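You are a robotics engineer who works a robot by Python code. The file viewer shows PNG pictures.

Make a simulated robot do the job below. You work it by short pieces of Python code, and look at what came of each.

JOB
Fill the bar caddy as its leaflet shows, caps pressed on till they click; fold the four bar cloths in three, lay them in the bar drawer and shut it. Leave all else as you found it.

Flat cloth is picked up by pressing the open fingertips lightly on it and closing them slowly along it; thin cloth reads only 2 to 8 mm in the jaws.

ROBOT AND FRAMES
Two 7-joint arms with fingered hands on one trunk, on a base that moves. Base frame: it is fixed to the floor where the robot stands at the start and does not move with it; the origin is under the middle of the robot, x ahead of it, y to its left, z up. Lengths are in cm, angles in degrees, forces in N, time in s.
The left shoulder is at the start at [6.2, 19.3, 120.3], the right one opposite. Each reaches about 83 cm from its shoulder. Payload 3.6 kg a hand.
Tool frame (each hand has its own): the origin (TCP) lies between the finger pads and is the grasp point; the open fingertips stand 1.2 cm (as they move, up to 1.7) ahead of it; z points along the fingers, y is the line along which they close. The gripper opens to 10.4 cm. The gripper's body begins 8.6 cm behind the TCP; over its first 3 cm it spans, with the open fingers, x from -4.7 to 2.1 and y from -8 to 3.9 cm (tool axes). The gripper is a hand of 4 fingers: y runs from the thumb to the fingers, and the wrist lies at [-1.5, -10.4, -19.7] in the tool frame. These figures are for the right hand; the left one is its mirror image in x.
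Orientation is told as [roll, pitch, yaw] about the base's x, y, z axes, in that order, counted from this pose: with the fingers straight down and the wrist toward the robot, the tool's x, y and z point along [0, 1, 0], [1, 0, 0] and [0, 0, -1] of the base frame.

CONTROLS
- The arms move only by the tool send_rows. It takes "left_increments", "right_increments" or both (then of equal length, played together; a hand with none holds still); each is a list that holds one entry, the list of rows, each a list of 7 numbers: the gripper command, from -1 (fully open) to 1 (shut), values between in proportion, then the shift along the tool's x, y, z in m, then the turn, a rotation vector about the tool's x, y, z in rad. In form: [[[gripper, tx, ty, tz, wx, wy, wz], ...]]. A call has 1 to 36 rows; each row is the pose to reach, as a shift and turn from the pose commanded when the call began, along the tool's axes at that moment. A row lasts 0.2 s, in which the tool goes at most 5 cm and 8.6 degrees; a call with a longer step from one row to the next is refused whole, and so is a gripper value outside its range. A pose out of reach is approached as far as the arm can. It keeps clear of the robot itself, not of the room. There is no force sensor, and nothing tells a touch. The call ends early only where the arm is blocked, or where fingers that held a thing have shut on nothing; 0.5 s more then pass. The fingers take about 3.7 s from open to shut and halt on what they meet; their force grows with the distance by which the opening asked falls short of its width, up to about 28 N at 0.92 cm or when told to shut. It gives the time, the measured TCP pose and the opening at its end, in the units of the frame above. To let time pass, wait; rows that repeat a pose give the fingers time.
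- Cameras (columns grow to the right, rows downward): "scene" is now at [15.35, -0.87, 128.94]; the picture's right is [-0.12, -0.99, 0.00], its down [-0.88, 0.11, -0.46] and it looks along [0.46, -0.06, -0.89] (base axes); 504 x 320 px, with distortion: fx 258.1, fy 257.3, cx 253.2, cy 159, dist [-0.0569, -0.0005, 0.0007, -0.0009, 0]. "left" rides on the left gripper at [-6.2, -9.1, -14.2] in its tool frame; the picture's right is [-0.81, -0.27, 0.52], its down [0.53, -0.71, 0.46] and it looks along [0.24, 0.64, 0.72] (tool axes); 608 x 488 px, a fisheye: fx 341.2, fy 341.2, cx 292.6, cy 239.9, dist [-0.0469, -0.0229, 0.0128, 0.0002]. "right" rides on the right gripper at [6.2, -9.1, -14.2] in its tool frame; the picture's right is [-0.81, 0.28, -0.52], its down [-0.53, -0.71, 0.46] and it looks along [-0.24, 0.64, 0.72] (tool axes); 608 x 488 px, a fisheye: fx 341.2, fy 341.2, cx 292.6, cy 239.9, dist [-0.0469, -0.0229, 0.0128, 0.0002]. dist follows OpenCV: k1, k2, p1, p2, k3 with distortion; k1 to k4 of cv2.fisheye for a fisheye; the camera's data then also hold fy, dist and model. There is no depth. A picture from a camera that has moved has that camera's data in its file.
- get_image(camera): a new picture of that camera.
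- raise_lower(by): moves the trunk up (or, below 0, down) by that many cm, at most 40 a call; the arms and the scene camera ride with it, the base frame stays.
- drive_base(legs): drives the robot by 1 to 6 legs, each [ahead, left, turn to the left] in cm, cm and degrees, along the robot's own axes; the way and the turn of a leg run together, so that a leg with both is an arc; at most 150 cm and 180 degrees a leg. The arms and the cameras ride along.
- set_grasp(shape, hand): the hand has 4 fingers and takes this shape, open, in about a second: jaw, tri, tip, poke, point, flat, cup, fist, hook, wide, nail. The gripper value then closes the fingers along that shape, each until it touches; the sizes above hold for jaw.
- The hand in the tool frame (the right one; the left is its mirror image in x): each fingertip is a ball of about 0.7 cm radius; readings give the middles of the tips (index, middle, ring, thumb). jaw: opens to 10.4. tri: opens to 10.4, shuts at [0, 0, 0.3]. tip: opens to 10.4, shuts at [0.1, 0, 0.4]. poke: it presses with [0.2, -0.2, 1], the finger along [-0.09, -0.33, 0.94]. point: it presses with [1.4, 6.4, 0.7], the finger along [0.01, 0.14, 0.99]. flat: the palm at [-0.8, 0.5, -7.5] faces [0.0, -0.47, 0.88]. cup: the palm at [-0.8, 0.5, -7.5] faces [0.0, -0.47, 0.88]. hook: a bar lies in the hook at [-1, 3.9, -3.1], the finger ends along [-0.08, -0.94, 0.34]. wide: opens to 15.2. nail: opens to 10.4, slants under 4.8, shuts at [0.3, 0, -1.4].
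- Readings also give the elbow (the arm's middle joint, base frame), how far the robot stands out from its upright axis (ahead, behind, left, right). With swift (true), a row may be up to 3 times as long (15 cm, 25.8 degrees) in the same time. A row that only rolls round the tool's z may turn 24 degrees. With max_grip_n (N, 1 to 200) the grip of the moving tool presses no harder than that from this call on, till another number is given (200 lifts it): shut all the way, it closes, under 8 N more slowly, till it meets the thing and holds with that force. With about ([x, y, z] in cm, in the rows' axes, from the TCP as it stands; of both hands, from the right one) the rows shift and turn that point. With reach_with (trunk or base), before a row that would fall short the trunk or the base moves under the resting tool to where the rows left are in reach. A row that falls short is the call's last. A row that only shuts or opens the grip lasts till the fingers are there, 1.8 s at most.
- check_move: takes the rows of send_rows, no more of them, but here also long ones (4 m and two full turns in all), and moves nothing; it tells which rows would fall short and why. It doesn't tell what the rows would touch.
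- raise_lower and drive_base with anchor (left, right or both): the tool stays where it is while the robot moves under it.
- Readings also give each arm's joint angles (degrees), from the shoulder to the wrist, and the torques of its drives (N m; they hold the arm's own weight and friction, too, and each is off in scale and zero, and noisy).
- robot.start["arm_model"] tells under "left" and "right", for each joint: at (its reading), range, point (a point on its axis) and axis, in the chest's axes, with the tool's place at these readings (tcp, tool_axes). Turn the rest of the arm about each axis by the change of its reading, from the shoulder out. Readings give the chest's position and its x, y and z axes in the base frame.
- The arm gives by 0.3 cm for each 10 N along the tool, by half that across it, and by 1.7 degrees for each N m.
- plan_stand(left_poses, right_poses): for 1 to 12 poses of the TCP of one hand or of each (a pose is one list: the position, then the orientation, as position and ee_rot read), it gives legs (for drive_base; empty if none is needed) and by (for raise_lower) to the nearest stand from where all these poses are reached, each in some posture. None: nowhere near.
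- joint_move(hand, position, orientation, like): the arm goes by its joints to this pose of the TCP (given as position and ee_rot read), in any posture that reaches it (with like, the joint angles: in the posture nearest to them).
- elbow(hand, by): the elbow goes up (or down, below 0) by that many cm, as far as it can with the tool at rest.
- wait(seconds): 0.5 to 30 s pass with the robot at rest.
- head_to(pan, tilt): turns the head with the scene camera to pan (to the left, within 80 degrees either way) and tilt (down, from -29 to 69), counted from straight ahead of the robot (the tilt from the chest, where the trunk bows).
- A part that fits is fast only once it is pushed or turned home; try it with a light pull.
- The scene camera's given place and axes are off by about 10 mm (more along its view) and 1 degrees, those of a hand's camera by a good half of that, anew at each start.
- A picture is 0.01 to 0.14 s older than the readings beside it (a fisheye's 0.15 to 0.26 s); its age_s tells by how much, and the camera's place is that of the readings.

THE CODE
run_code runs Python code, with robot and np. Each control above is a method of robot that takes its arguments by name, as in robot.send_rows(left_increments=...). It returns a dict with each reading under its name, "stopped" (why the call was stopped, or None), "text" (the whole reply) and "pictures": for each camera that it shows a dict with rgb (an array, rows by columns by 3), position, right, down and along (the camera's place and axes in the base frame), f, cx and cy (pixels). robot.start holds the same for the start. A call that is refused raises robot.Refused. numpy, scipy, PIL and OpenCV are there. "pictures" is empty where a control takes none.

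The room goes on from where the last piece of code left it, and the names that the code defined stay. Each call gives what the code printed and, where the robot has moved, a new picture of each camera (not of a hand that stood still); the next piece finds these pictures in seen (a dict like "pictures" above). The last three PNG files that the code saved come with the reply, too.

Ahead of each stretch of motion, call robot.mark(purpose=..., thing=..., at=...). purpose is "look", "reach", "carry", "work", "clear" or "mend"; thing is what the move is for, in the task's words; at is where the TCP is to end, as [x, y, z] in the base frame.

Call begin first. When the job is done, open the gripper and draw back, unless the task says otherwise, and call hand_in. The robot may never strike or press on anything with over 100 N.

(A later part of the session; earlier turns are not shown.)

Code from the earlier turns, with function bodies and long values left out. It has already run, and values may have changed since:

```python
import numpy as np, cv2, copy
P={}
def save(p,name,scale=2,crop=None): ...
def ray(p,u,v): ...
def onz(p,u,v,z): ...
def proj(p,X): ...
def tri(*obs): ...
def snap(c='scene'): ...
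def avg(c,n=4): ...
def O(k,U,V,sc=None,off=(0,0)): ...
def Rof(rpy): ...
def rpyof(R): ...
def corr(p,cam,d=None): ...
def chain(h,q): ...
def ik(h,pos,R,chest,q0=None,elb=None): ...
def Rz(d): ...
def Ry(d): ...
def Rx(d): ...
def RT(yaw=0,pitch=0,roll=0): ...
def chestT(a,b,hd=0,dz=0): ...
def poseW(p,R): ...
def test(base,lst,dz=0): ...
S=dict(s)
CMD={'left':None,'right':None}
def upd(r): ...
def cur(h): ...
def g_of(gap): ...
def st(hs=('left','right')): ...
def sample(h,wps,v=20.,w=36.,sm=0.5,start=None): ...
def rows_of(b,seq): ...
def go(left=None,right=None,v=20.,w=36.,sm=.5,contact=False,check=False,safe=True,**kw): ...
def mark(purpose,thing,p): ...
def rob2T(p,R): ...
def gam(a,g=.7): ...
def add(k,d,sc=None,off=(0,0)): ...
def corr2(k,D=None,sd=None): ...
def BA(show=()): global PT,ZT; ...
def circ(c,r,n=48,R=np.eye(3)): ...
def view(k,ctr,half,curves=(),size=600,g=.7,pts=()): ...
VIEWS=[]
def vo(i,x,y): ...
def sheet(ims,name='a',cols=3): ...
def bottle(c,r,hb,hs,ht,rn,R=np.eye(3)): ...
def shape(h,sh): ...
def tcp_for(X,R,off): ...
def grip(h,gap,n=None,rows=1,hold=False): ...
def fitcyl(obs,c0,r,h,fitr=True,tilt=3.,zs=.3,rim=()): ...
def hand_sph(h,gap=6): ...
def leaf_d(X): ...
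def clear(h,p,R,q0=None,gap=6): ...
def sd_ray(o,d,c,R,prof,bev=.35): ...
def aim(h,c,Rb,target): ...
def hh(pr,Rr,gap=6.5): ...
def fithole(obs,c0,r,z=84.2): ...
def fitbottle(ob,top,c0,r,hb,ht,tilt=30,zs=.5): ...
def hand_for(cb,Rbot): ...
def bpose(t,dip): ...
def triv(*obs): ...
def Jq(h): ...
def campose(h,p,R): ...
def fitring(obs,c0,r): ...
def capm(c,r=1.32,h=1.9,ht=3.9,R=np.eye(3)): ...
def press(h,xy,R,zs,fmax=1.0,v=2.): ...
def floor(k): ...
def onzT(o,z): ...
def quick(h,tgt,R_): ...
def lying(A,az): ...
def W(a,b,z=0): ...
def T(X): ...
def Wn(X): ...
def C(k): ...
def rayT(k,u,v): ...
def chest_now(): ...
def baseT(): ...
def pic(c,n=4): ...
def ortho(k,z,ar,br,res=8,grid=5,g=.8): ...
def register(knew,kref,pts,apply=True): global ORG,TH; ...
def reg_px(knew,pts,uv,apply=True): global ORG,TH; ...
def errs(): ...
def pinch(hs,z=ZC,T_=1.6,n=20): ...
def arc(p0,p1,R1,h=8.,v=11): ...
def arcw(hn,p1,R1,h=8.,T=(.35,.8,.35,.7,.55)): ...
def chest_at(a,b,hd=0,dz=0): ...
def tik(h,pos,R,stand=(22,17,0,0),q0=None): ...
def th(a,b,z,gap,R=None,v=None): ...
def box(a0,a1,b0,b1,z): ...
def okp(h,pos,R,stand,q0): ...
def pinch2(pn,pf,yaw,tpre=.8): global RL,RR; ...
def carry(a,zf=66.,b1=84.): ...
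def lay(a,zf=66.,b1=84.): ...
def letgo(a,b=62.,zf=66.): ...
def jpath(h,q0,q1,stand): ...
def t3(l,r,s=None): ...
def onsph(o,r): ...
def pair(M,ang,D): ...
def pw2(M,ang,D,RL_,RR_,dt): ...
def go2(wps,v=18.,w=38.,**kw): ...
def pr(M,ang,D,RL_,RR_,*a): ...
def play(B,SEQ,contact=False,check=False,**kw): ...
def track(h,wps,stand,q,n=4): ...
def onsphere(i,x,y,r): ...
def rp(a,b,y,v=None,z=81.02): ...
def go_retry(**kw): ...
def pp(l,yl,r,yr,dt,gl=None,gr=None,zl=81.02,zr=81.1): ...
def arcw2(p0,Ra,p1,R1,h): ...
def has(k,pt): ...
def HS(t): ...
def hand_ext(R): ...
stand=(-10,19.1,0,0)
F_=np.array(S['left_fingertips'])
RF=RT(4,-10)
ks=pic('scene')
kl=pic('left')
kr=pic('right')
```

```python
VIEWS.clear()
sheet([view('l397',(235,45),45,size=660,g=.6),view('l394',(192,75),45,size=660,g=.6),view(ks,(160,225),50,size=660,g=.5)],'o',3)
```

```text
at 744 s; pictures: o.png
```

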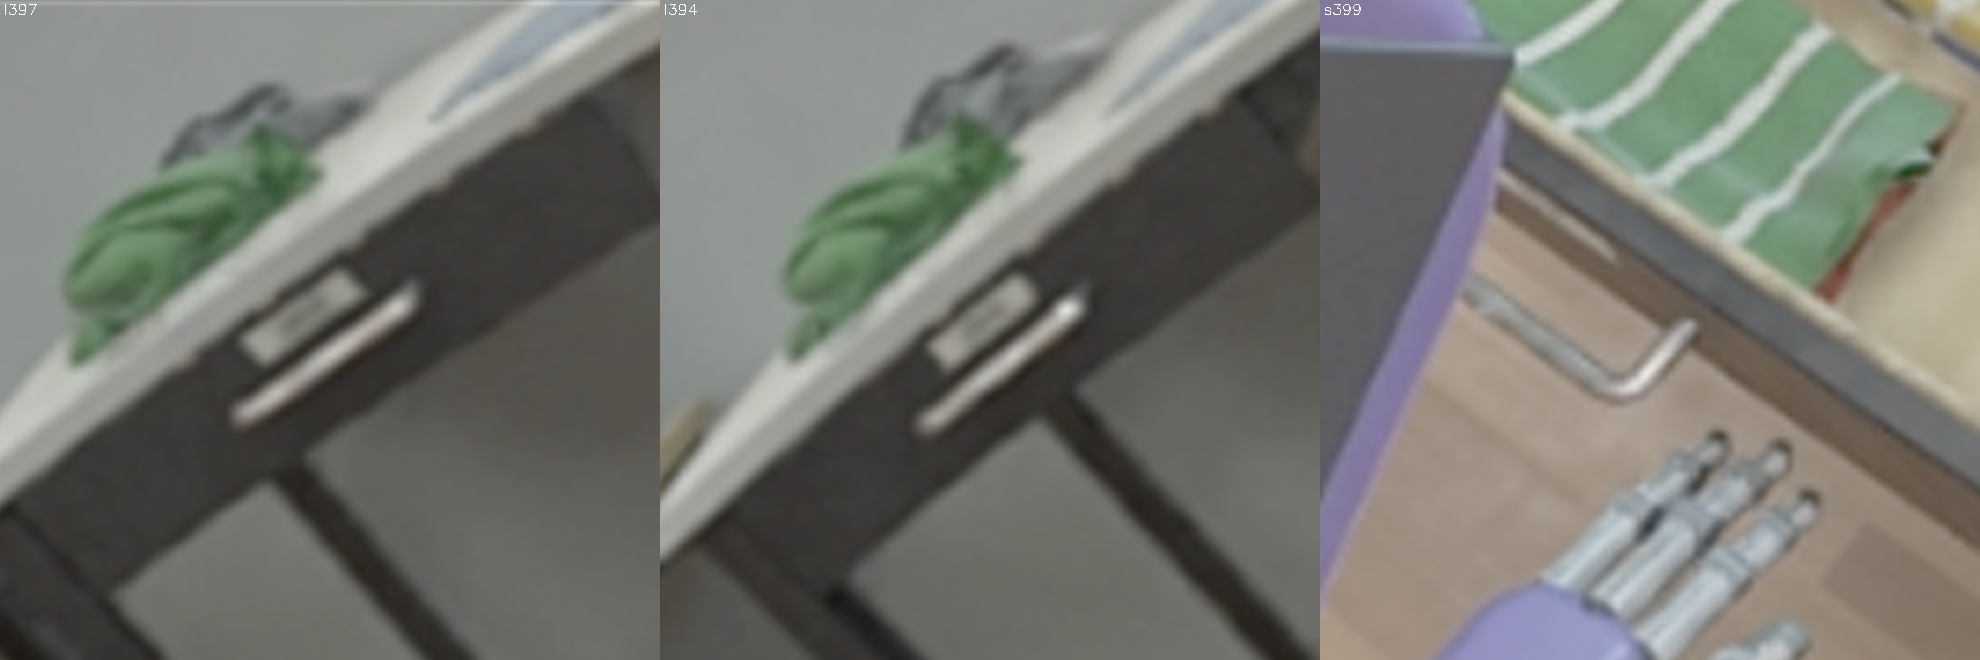

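```python
mark('work','bar drawer',(39.6,51.5,67.6))
go(left=[((4,51.5,67.6),RF,None,4),((34,51.5,67.6),RF,None,10),((38,51.5,67.6),RF,None,4)],sm=.4,contact=True)
errs()
ks=pic('scene');kl=pic('left');kr=pic('right');VIEWS.clear()
sheet([view(kl,(50,44,72),130,size=660,g=.45),view(kr,(49,44,71),70,size=660,g=.5),view(ks,(49,62,72),55,size=660,g=.5)],'o',3)
```

```text
26 rows: every row is in reach
["left joints allow a turn about the tool's z of: [70.0, -120.0]"]
left off by [-0.44  0.03 -0.11]
left [37.56 51.53 67.49] ypr [  4.1 -10.1  -0.1] gap 0.0 q [ 31.  41. -50.  66. -13. -19.  77.] elb [  2.  57. 104.]
left err [-0.44  0.03 -0.11] tq [5.83, -0.74, 0.53] gap 0.0 [[-1.2, 9.6, -2.32], [1.15, 10.75, -2.05], [3.23, 9.86, -2.37], [-3.95, 5.55, -4.66]]
at 749 s; pictures: scene, left, o.png
```

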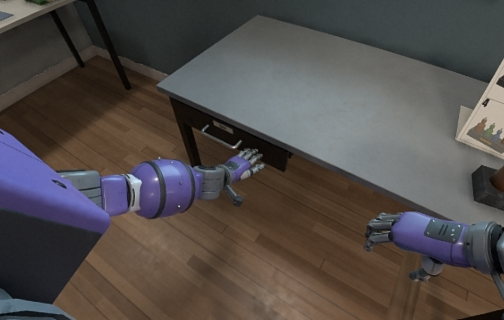

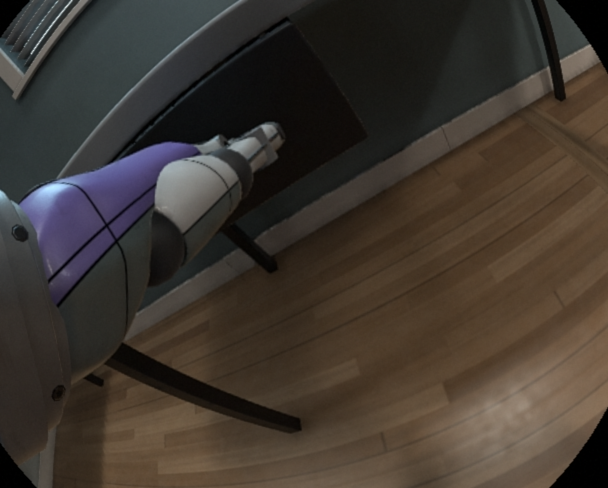

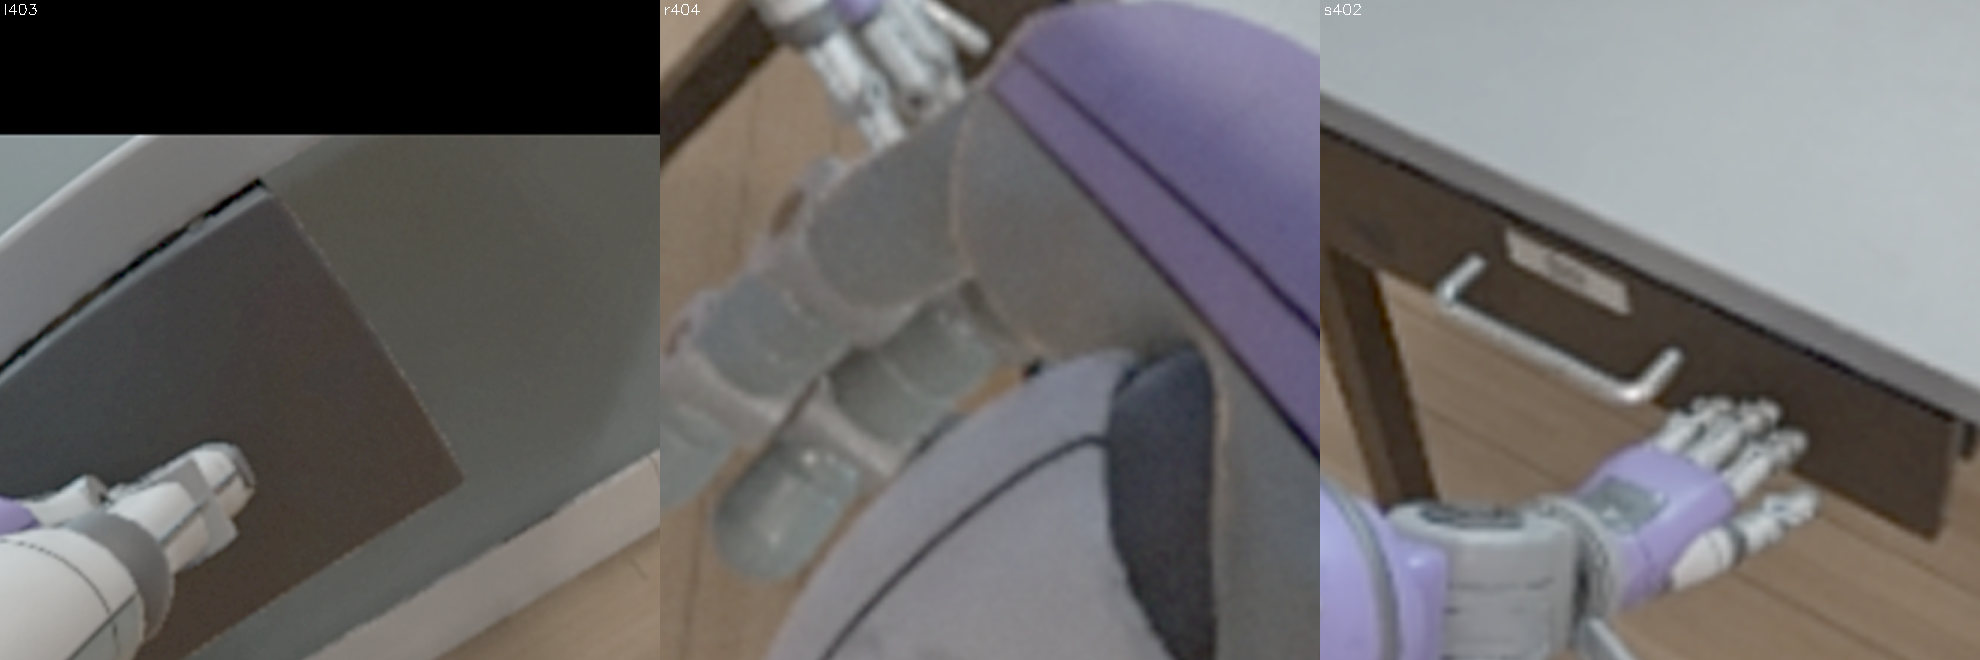

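```python
a_=38.0;last=cur('left')[0][0]
for i in range(5):
    a_+=.6
    go(left=[((a_,51.5,67.6),RF,None,2)],sm=.1,contact=True,safe=False)
    x=cur('left')[0][0];print(round(a_,2),'moved',round(x-last,2),'err',round(x-a_,2),S['left_joint torques'],S['left_fingertips'][1]);
    if x-a_<-.72: break
    last=x
ks=pic('scene');kl=pic('left');VIEWS.clear()
sheet([view(kl,(50,44,72),130,size=900,g=.45),view(ks,(49,62,72),55,size=900,g=.5)],'o',2)
```

```text
["left joints allow a turn about the tool's z of: [60.0, -110.0]"]
left off by [-0.52  0.02 -0.1 ]
left [38.08 51.52 67.5 ] ypr [  4.1 -10.3  -0.1] gap 0.0 q [ 32.  40. -51.  65. -13. -19.  76.] elb [  3.  57. 104.]
38.6 moved 0.52 err -0.52 [20.4, 11.69, 11.95, 5.63, -0.56, 0.54, 0.11] [1.16, 10.68, -2.05]
["left joints allow a turn about the tool's z of: [60.0, -110.0]"]
left off by [-0.55  0.08  0.03]
left [38.65 51.58 67.63] ypr [  4.1 -10.6   0. ] gap 0.0 q [ 33.  40. -51.  64. -13. -18.  76.] elb [  3.  57. 104.]
39.2 moved 0.57 err -0.55 [20.16, 10.65, 12.7, 4.98, -0.62, 0.46, 0.28] [1.02, 10.5, -1.89]
["left joints allow a turn about the tool's z of: [60.0, -100.0]"]
left off by [-0.85  0.18  0.2 ]
left [38.95 51.68 67.8 ] ypr [  4.1 -11.9   0.2] gap 0.0 q [ 32.  39. -48.  63. -16. -17.  77.] elb [  3.  56. 103.]
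39.8 moved 0.29 err -0.85 [25.0, 10.2, 14.8, 5.82, -0.75, 0.47, 0.34] [1.0, 10.19, -1.51]
at 752 s; pictures: scene, left, o.png
```

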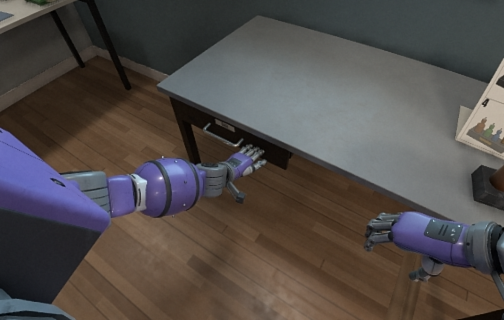

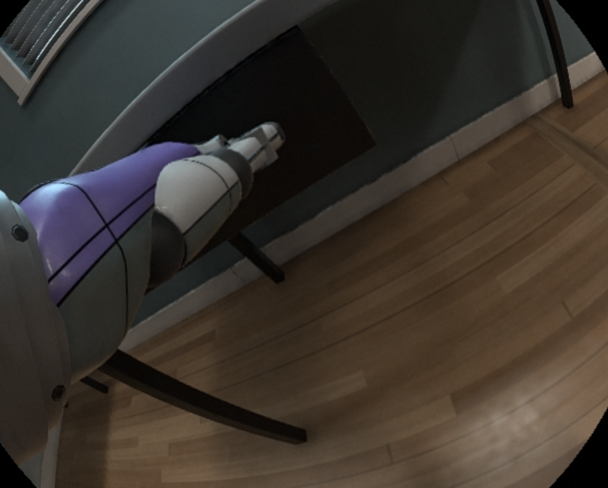

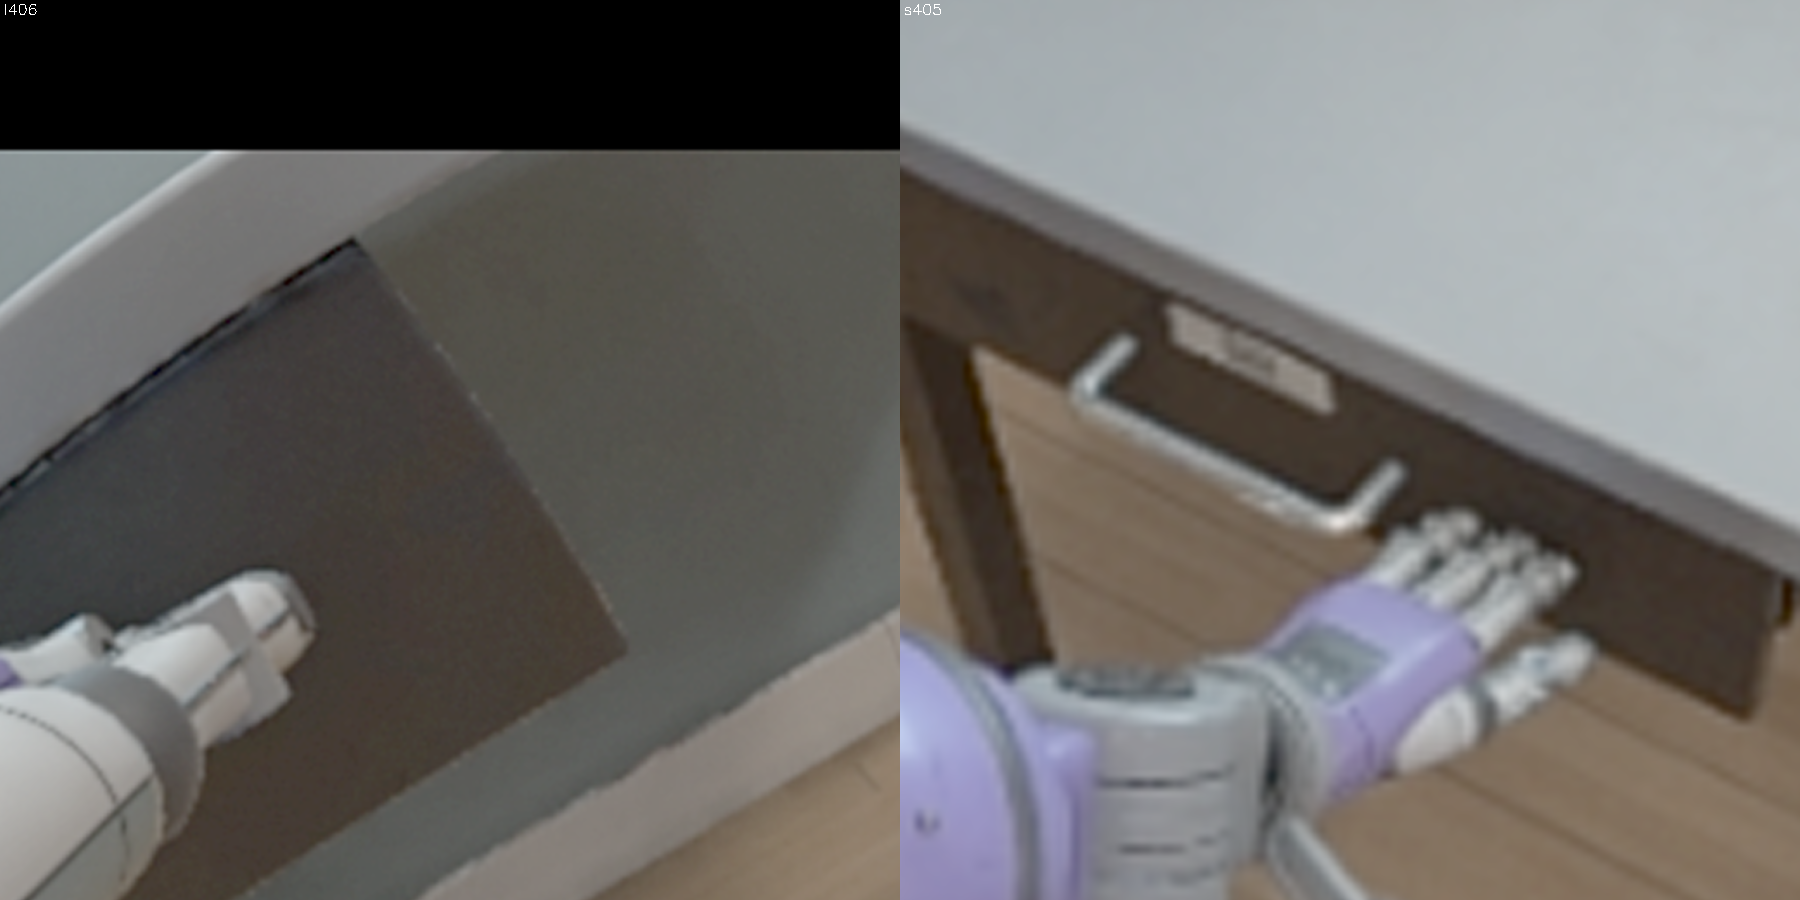

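```python
print('panel bottom outer corner',triv(vo(0,628,650),vo(1,848,719)))
o_,d_=rayT(*vo(1,885,627));print('housing corner ray at z 70.2',o_+d_*(70.2-o_[2])/d_[2])
o_,d_=rayT(*vo(1,848,719));print('panel corner ray at z 65.7',o_+d_*(65.7-o_[2])/d_[2])
VIEWS.clear()
pts=[(51.5,42.9,70.2),(49.3,43.25,65.7),(50.7,43.25,65.7)]
sheet([view(ks,(50,43.3,70),14,size=660,g=.45),view('s402',(50,43.3,70),14,size=660,g=.45),view('s399',(50,43.3,70),14,size=660,g=.45)],'o',3)
im=view(ks,(49.3,69,73.5),14,size=700,g=.8);save(im,'lab',1)
```

```text
panel bottom outer corner (array([49.76, 43.18, 66.02]), [0.07, 0.07])
housing corner ray at z 70.2 [51.69 43.05 70.2 ]
panel corner ray at z 65.7 [50.03 43.34 65.7 ]
at 752 s; pictures: o.png, lab.png
```

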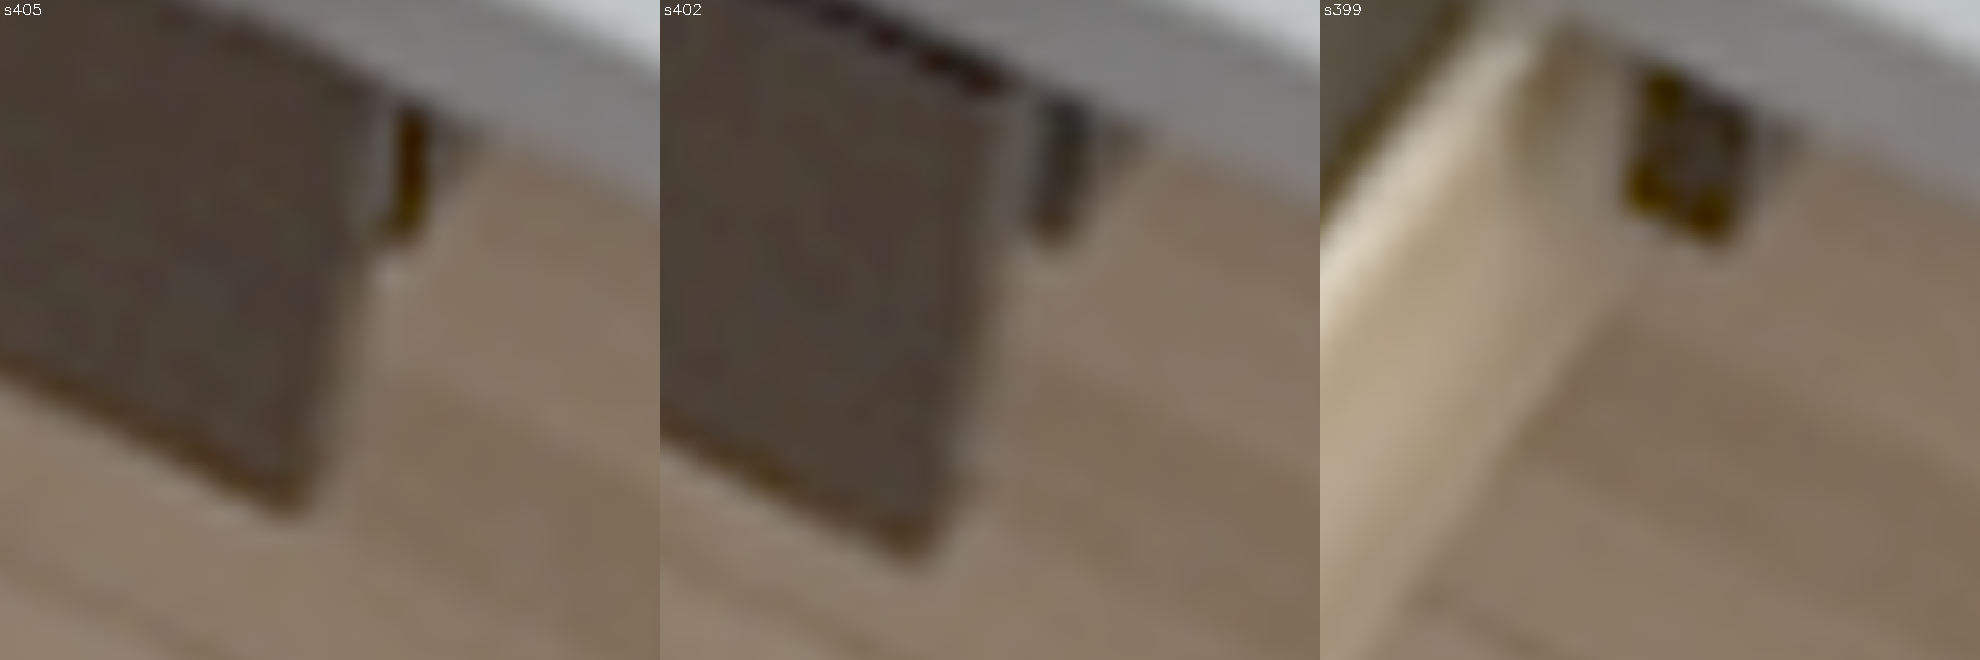

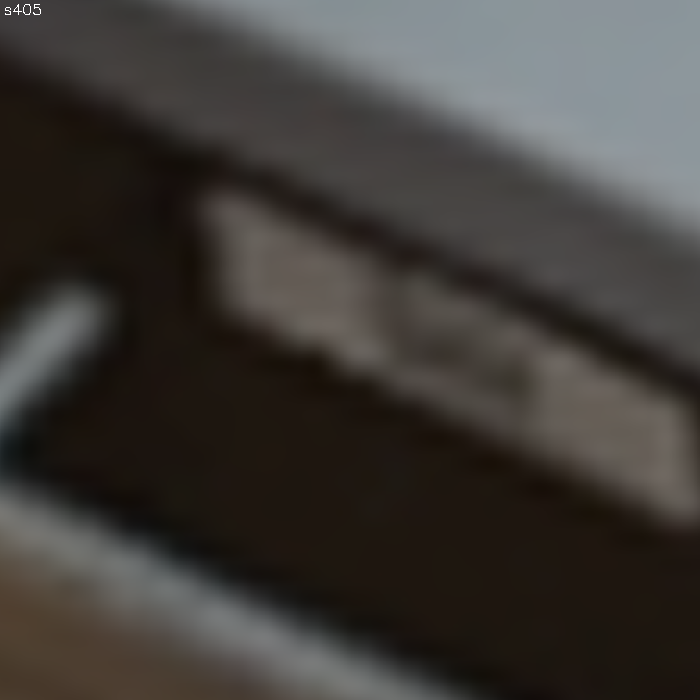

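```python
def tipa():
    p,R=cur('left');return np.round((p+np.array(S['left_fingertips'])[:3]@R.T)[:,0],2)
print(tipa())
go(left=[((40.25,51.5,67.6),RF,None,2)],sm=.1,contact=True,safe=False);print(tipa(),S['left_joint torques'])
k1=pic('scene')
mark('clear','bar drawer',(22,50,74))
go_retry(left=[((35,51.5,67.8),RF,None,8),((22,50,74),RT(4,-12),None,14)],sm=.4)
ks=pic('scene');kl=pic('left');kr=pic('right');VIEWS.clear()
sheet([view(k_,(50,43.3,70),14,size=500,g=.45) for k_ in ('s405',k1,ks)],'o',3)
for k_ in ('s405',k1,ks):
    im=view(k_,(46,69,71),24,size=480,g=.8).astype(np.float32).mean(2)
    if k_=='s405': ref=im
    else: print(k_,cv2.phaseCorrelate(ref[150:330,100:380],im[150:330,100:380]))
```

```text
[47.93 48.51 47.85]
["left joints allow a turn about the tool's z of: [60.0, -100.0]"]
left off by [-1.16  0.25  0.24]
left [39.09 51.75 67.84] ypr [  3.9 -12.5   0.4] gap 0.0 q [ 32.  38. -47.  62. -17. -17.  77.] elb [  3.  56. 103.]
[48.03 48.51 47.96] [29.92, 11.37, 17.81, 6.29, -0.86, 0.19, 0.46]
11 rows: every row is in reach
["left joints allow a turn about the tool's z of: [300.0, -300.0]"]
left [22.03 50.13 74.12] ypr [  4.2 -12.3  -0.2] gap 0.0 q [ -5.  58. -34. 107. -34. -36.  94.] elb [-11.  64. 109.]
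s407 ((-0.049040150035409624, -0.022098091446395074), 0.9195014147110927)
s408 ((-0.03531699129112553, -0.027400925390594466), 0.7630288854057407)
at 756 s; pictures: scene, left, o.png
```

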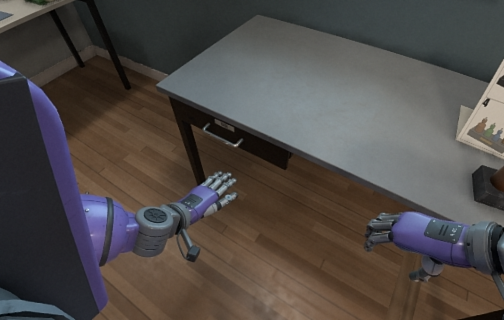

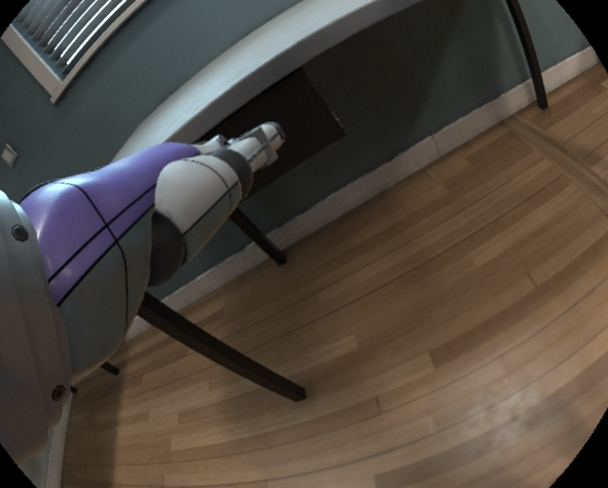

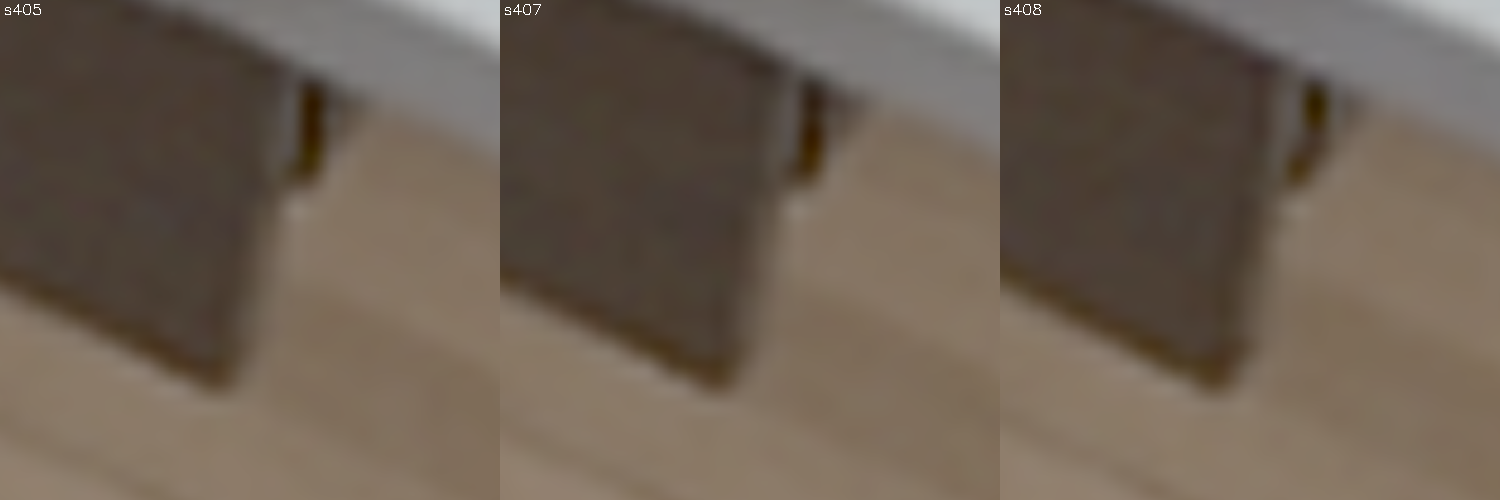

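```python
mark('look','bar caddy',cur('right')[0])
upd(robot.head_to(pan=-18,tilt=32))
ks=pic('scene');VIEWS.clear()
save(gam(P[ks]['rgb'],.8),'s',2.6)
sheet([view(ks,(66,-18,88),65,size=900,g=.75),view('s384',(80,-14,95),70,size=900,g=.8)],'o',2)
st()
```

```text
left [21.96 50.06 74.11] ypr [  4.1 -12.2  -0.2] gap 0.0 q [ -5.  58. -34. 107. -34. -36.  94.] elb [-11.  64. 109.]
right [26.02 12.01 91.04] ypr [80.   0.1  0. ] gap 6.94 q [  92.   52. -106.  118.   78.  -34.  -16.] elb [ 14. -23. 121.]
at 757 s; pictures: scene, s.png, o.png
```

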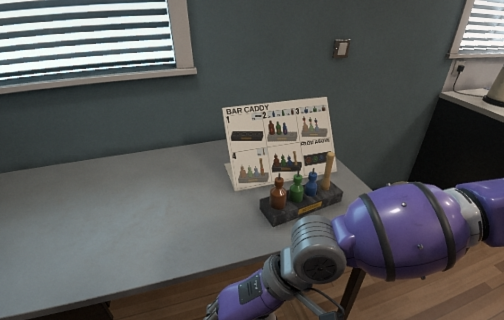

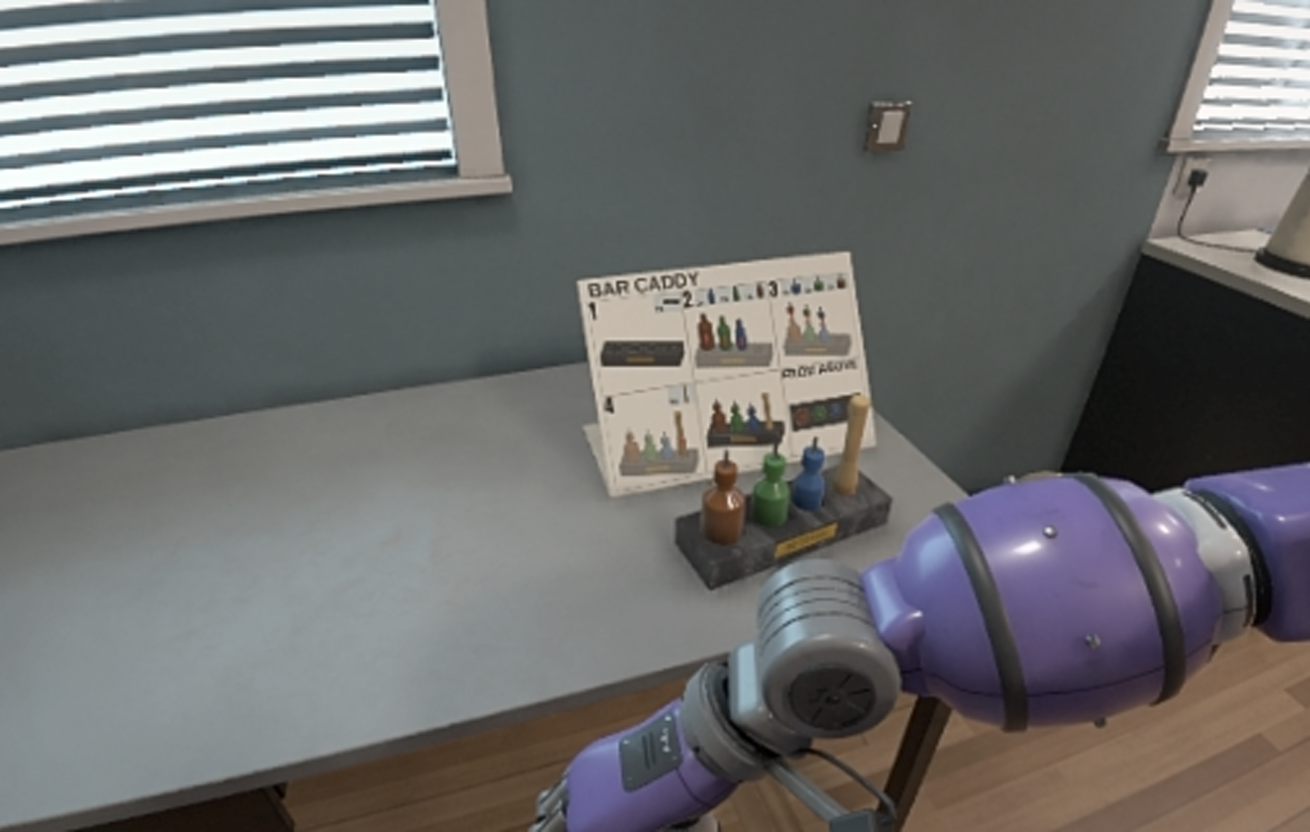

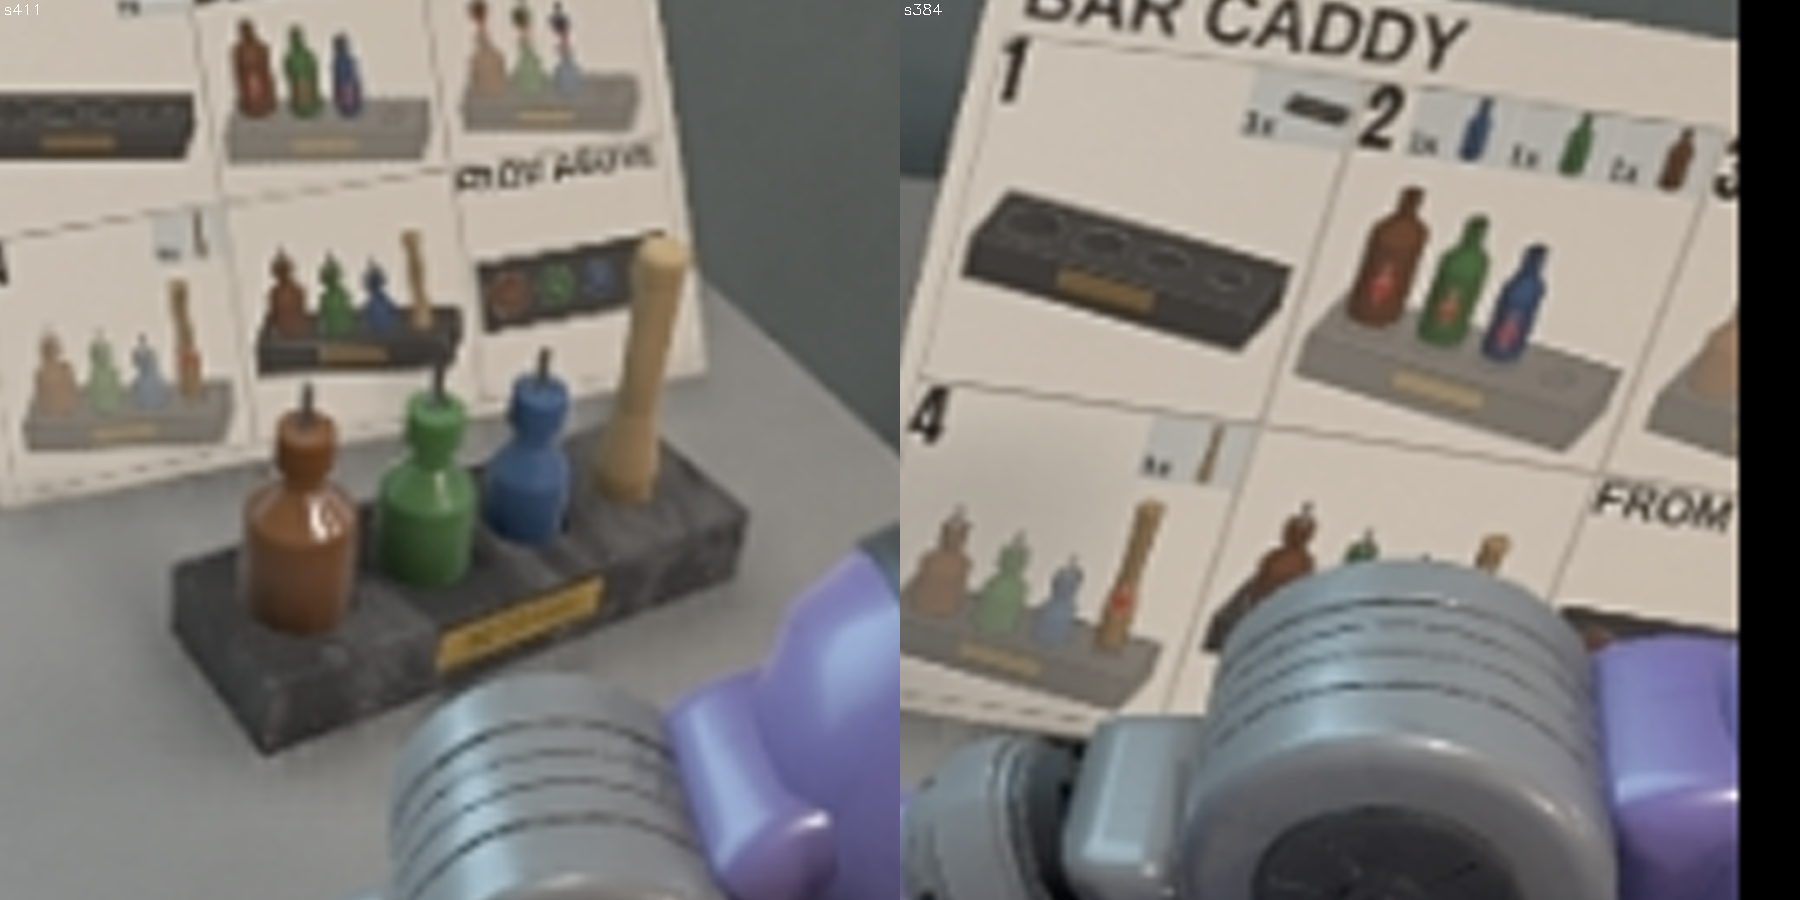

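```python
mark('clear','bar drawer',cur('left')[0])
shape('left','jaw');st()
```

```text
[[-0.55, 5.7, 0.26], [1.05, 6.13, 0.37], [2.81, 6.53, -0.12], [-0.68, -5.31, 0.45]]
left [21.96 50.07 74.11] ypr [  4.1 -12.2  -0.2] gap 9.9 q [ -5.  58. -34. 107. -34. -36.  94.] elb [-11.  64. 109.]
right [26.02 12.   91.04] ypr [80.   0.1  0. ] gap 6.94 q [  92.   52. -106.  118.   78.  -34.  -16.] elb [ 14. -23. 121.]
at 758 s; pictures: scene, left
```

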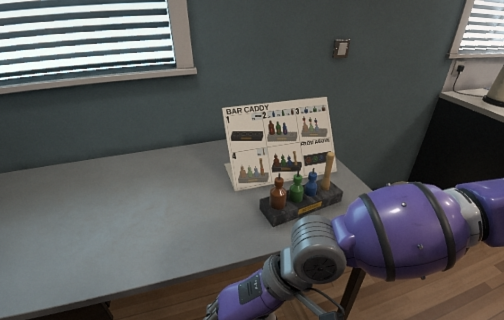

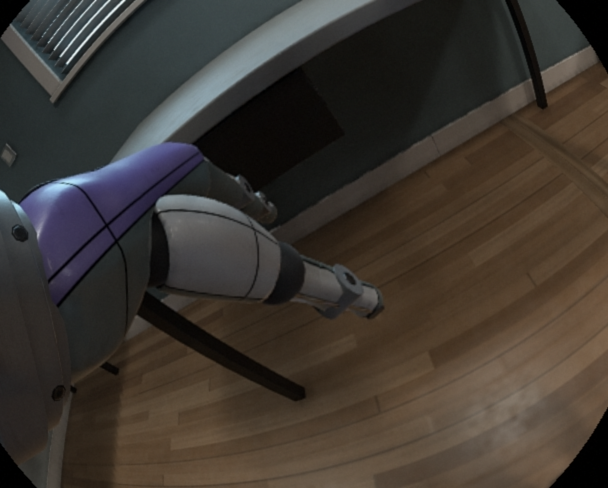

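Request:
hand_in()

```text
Handed in.
```

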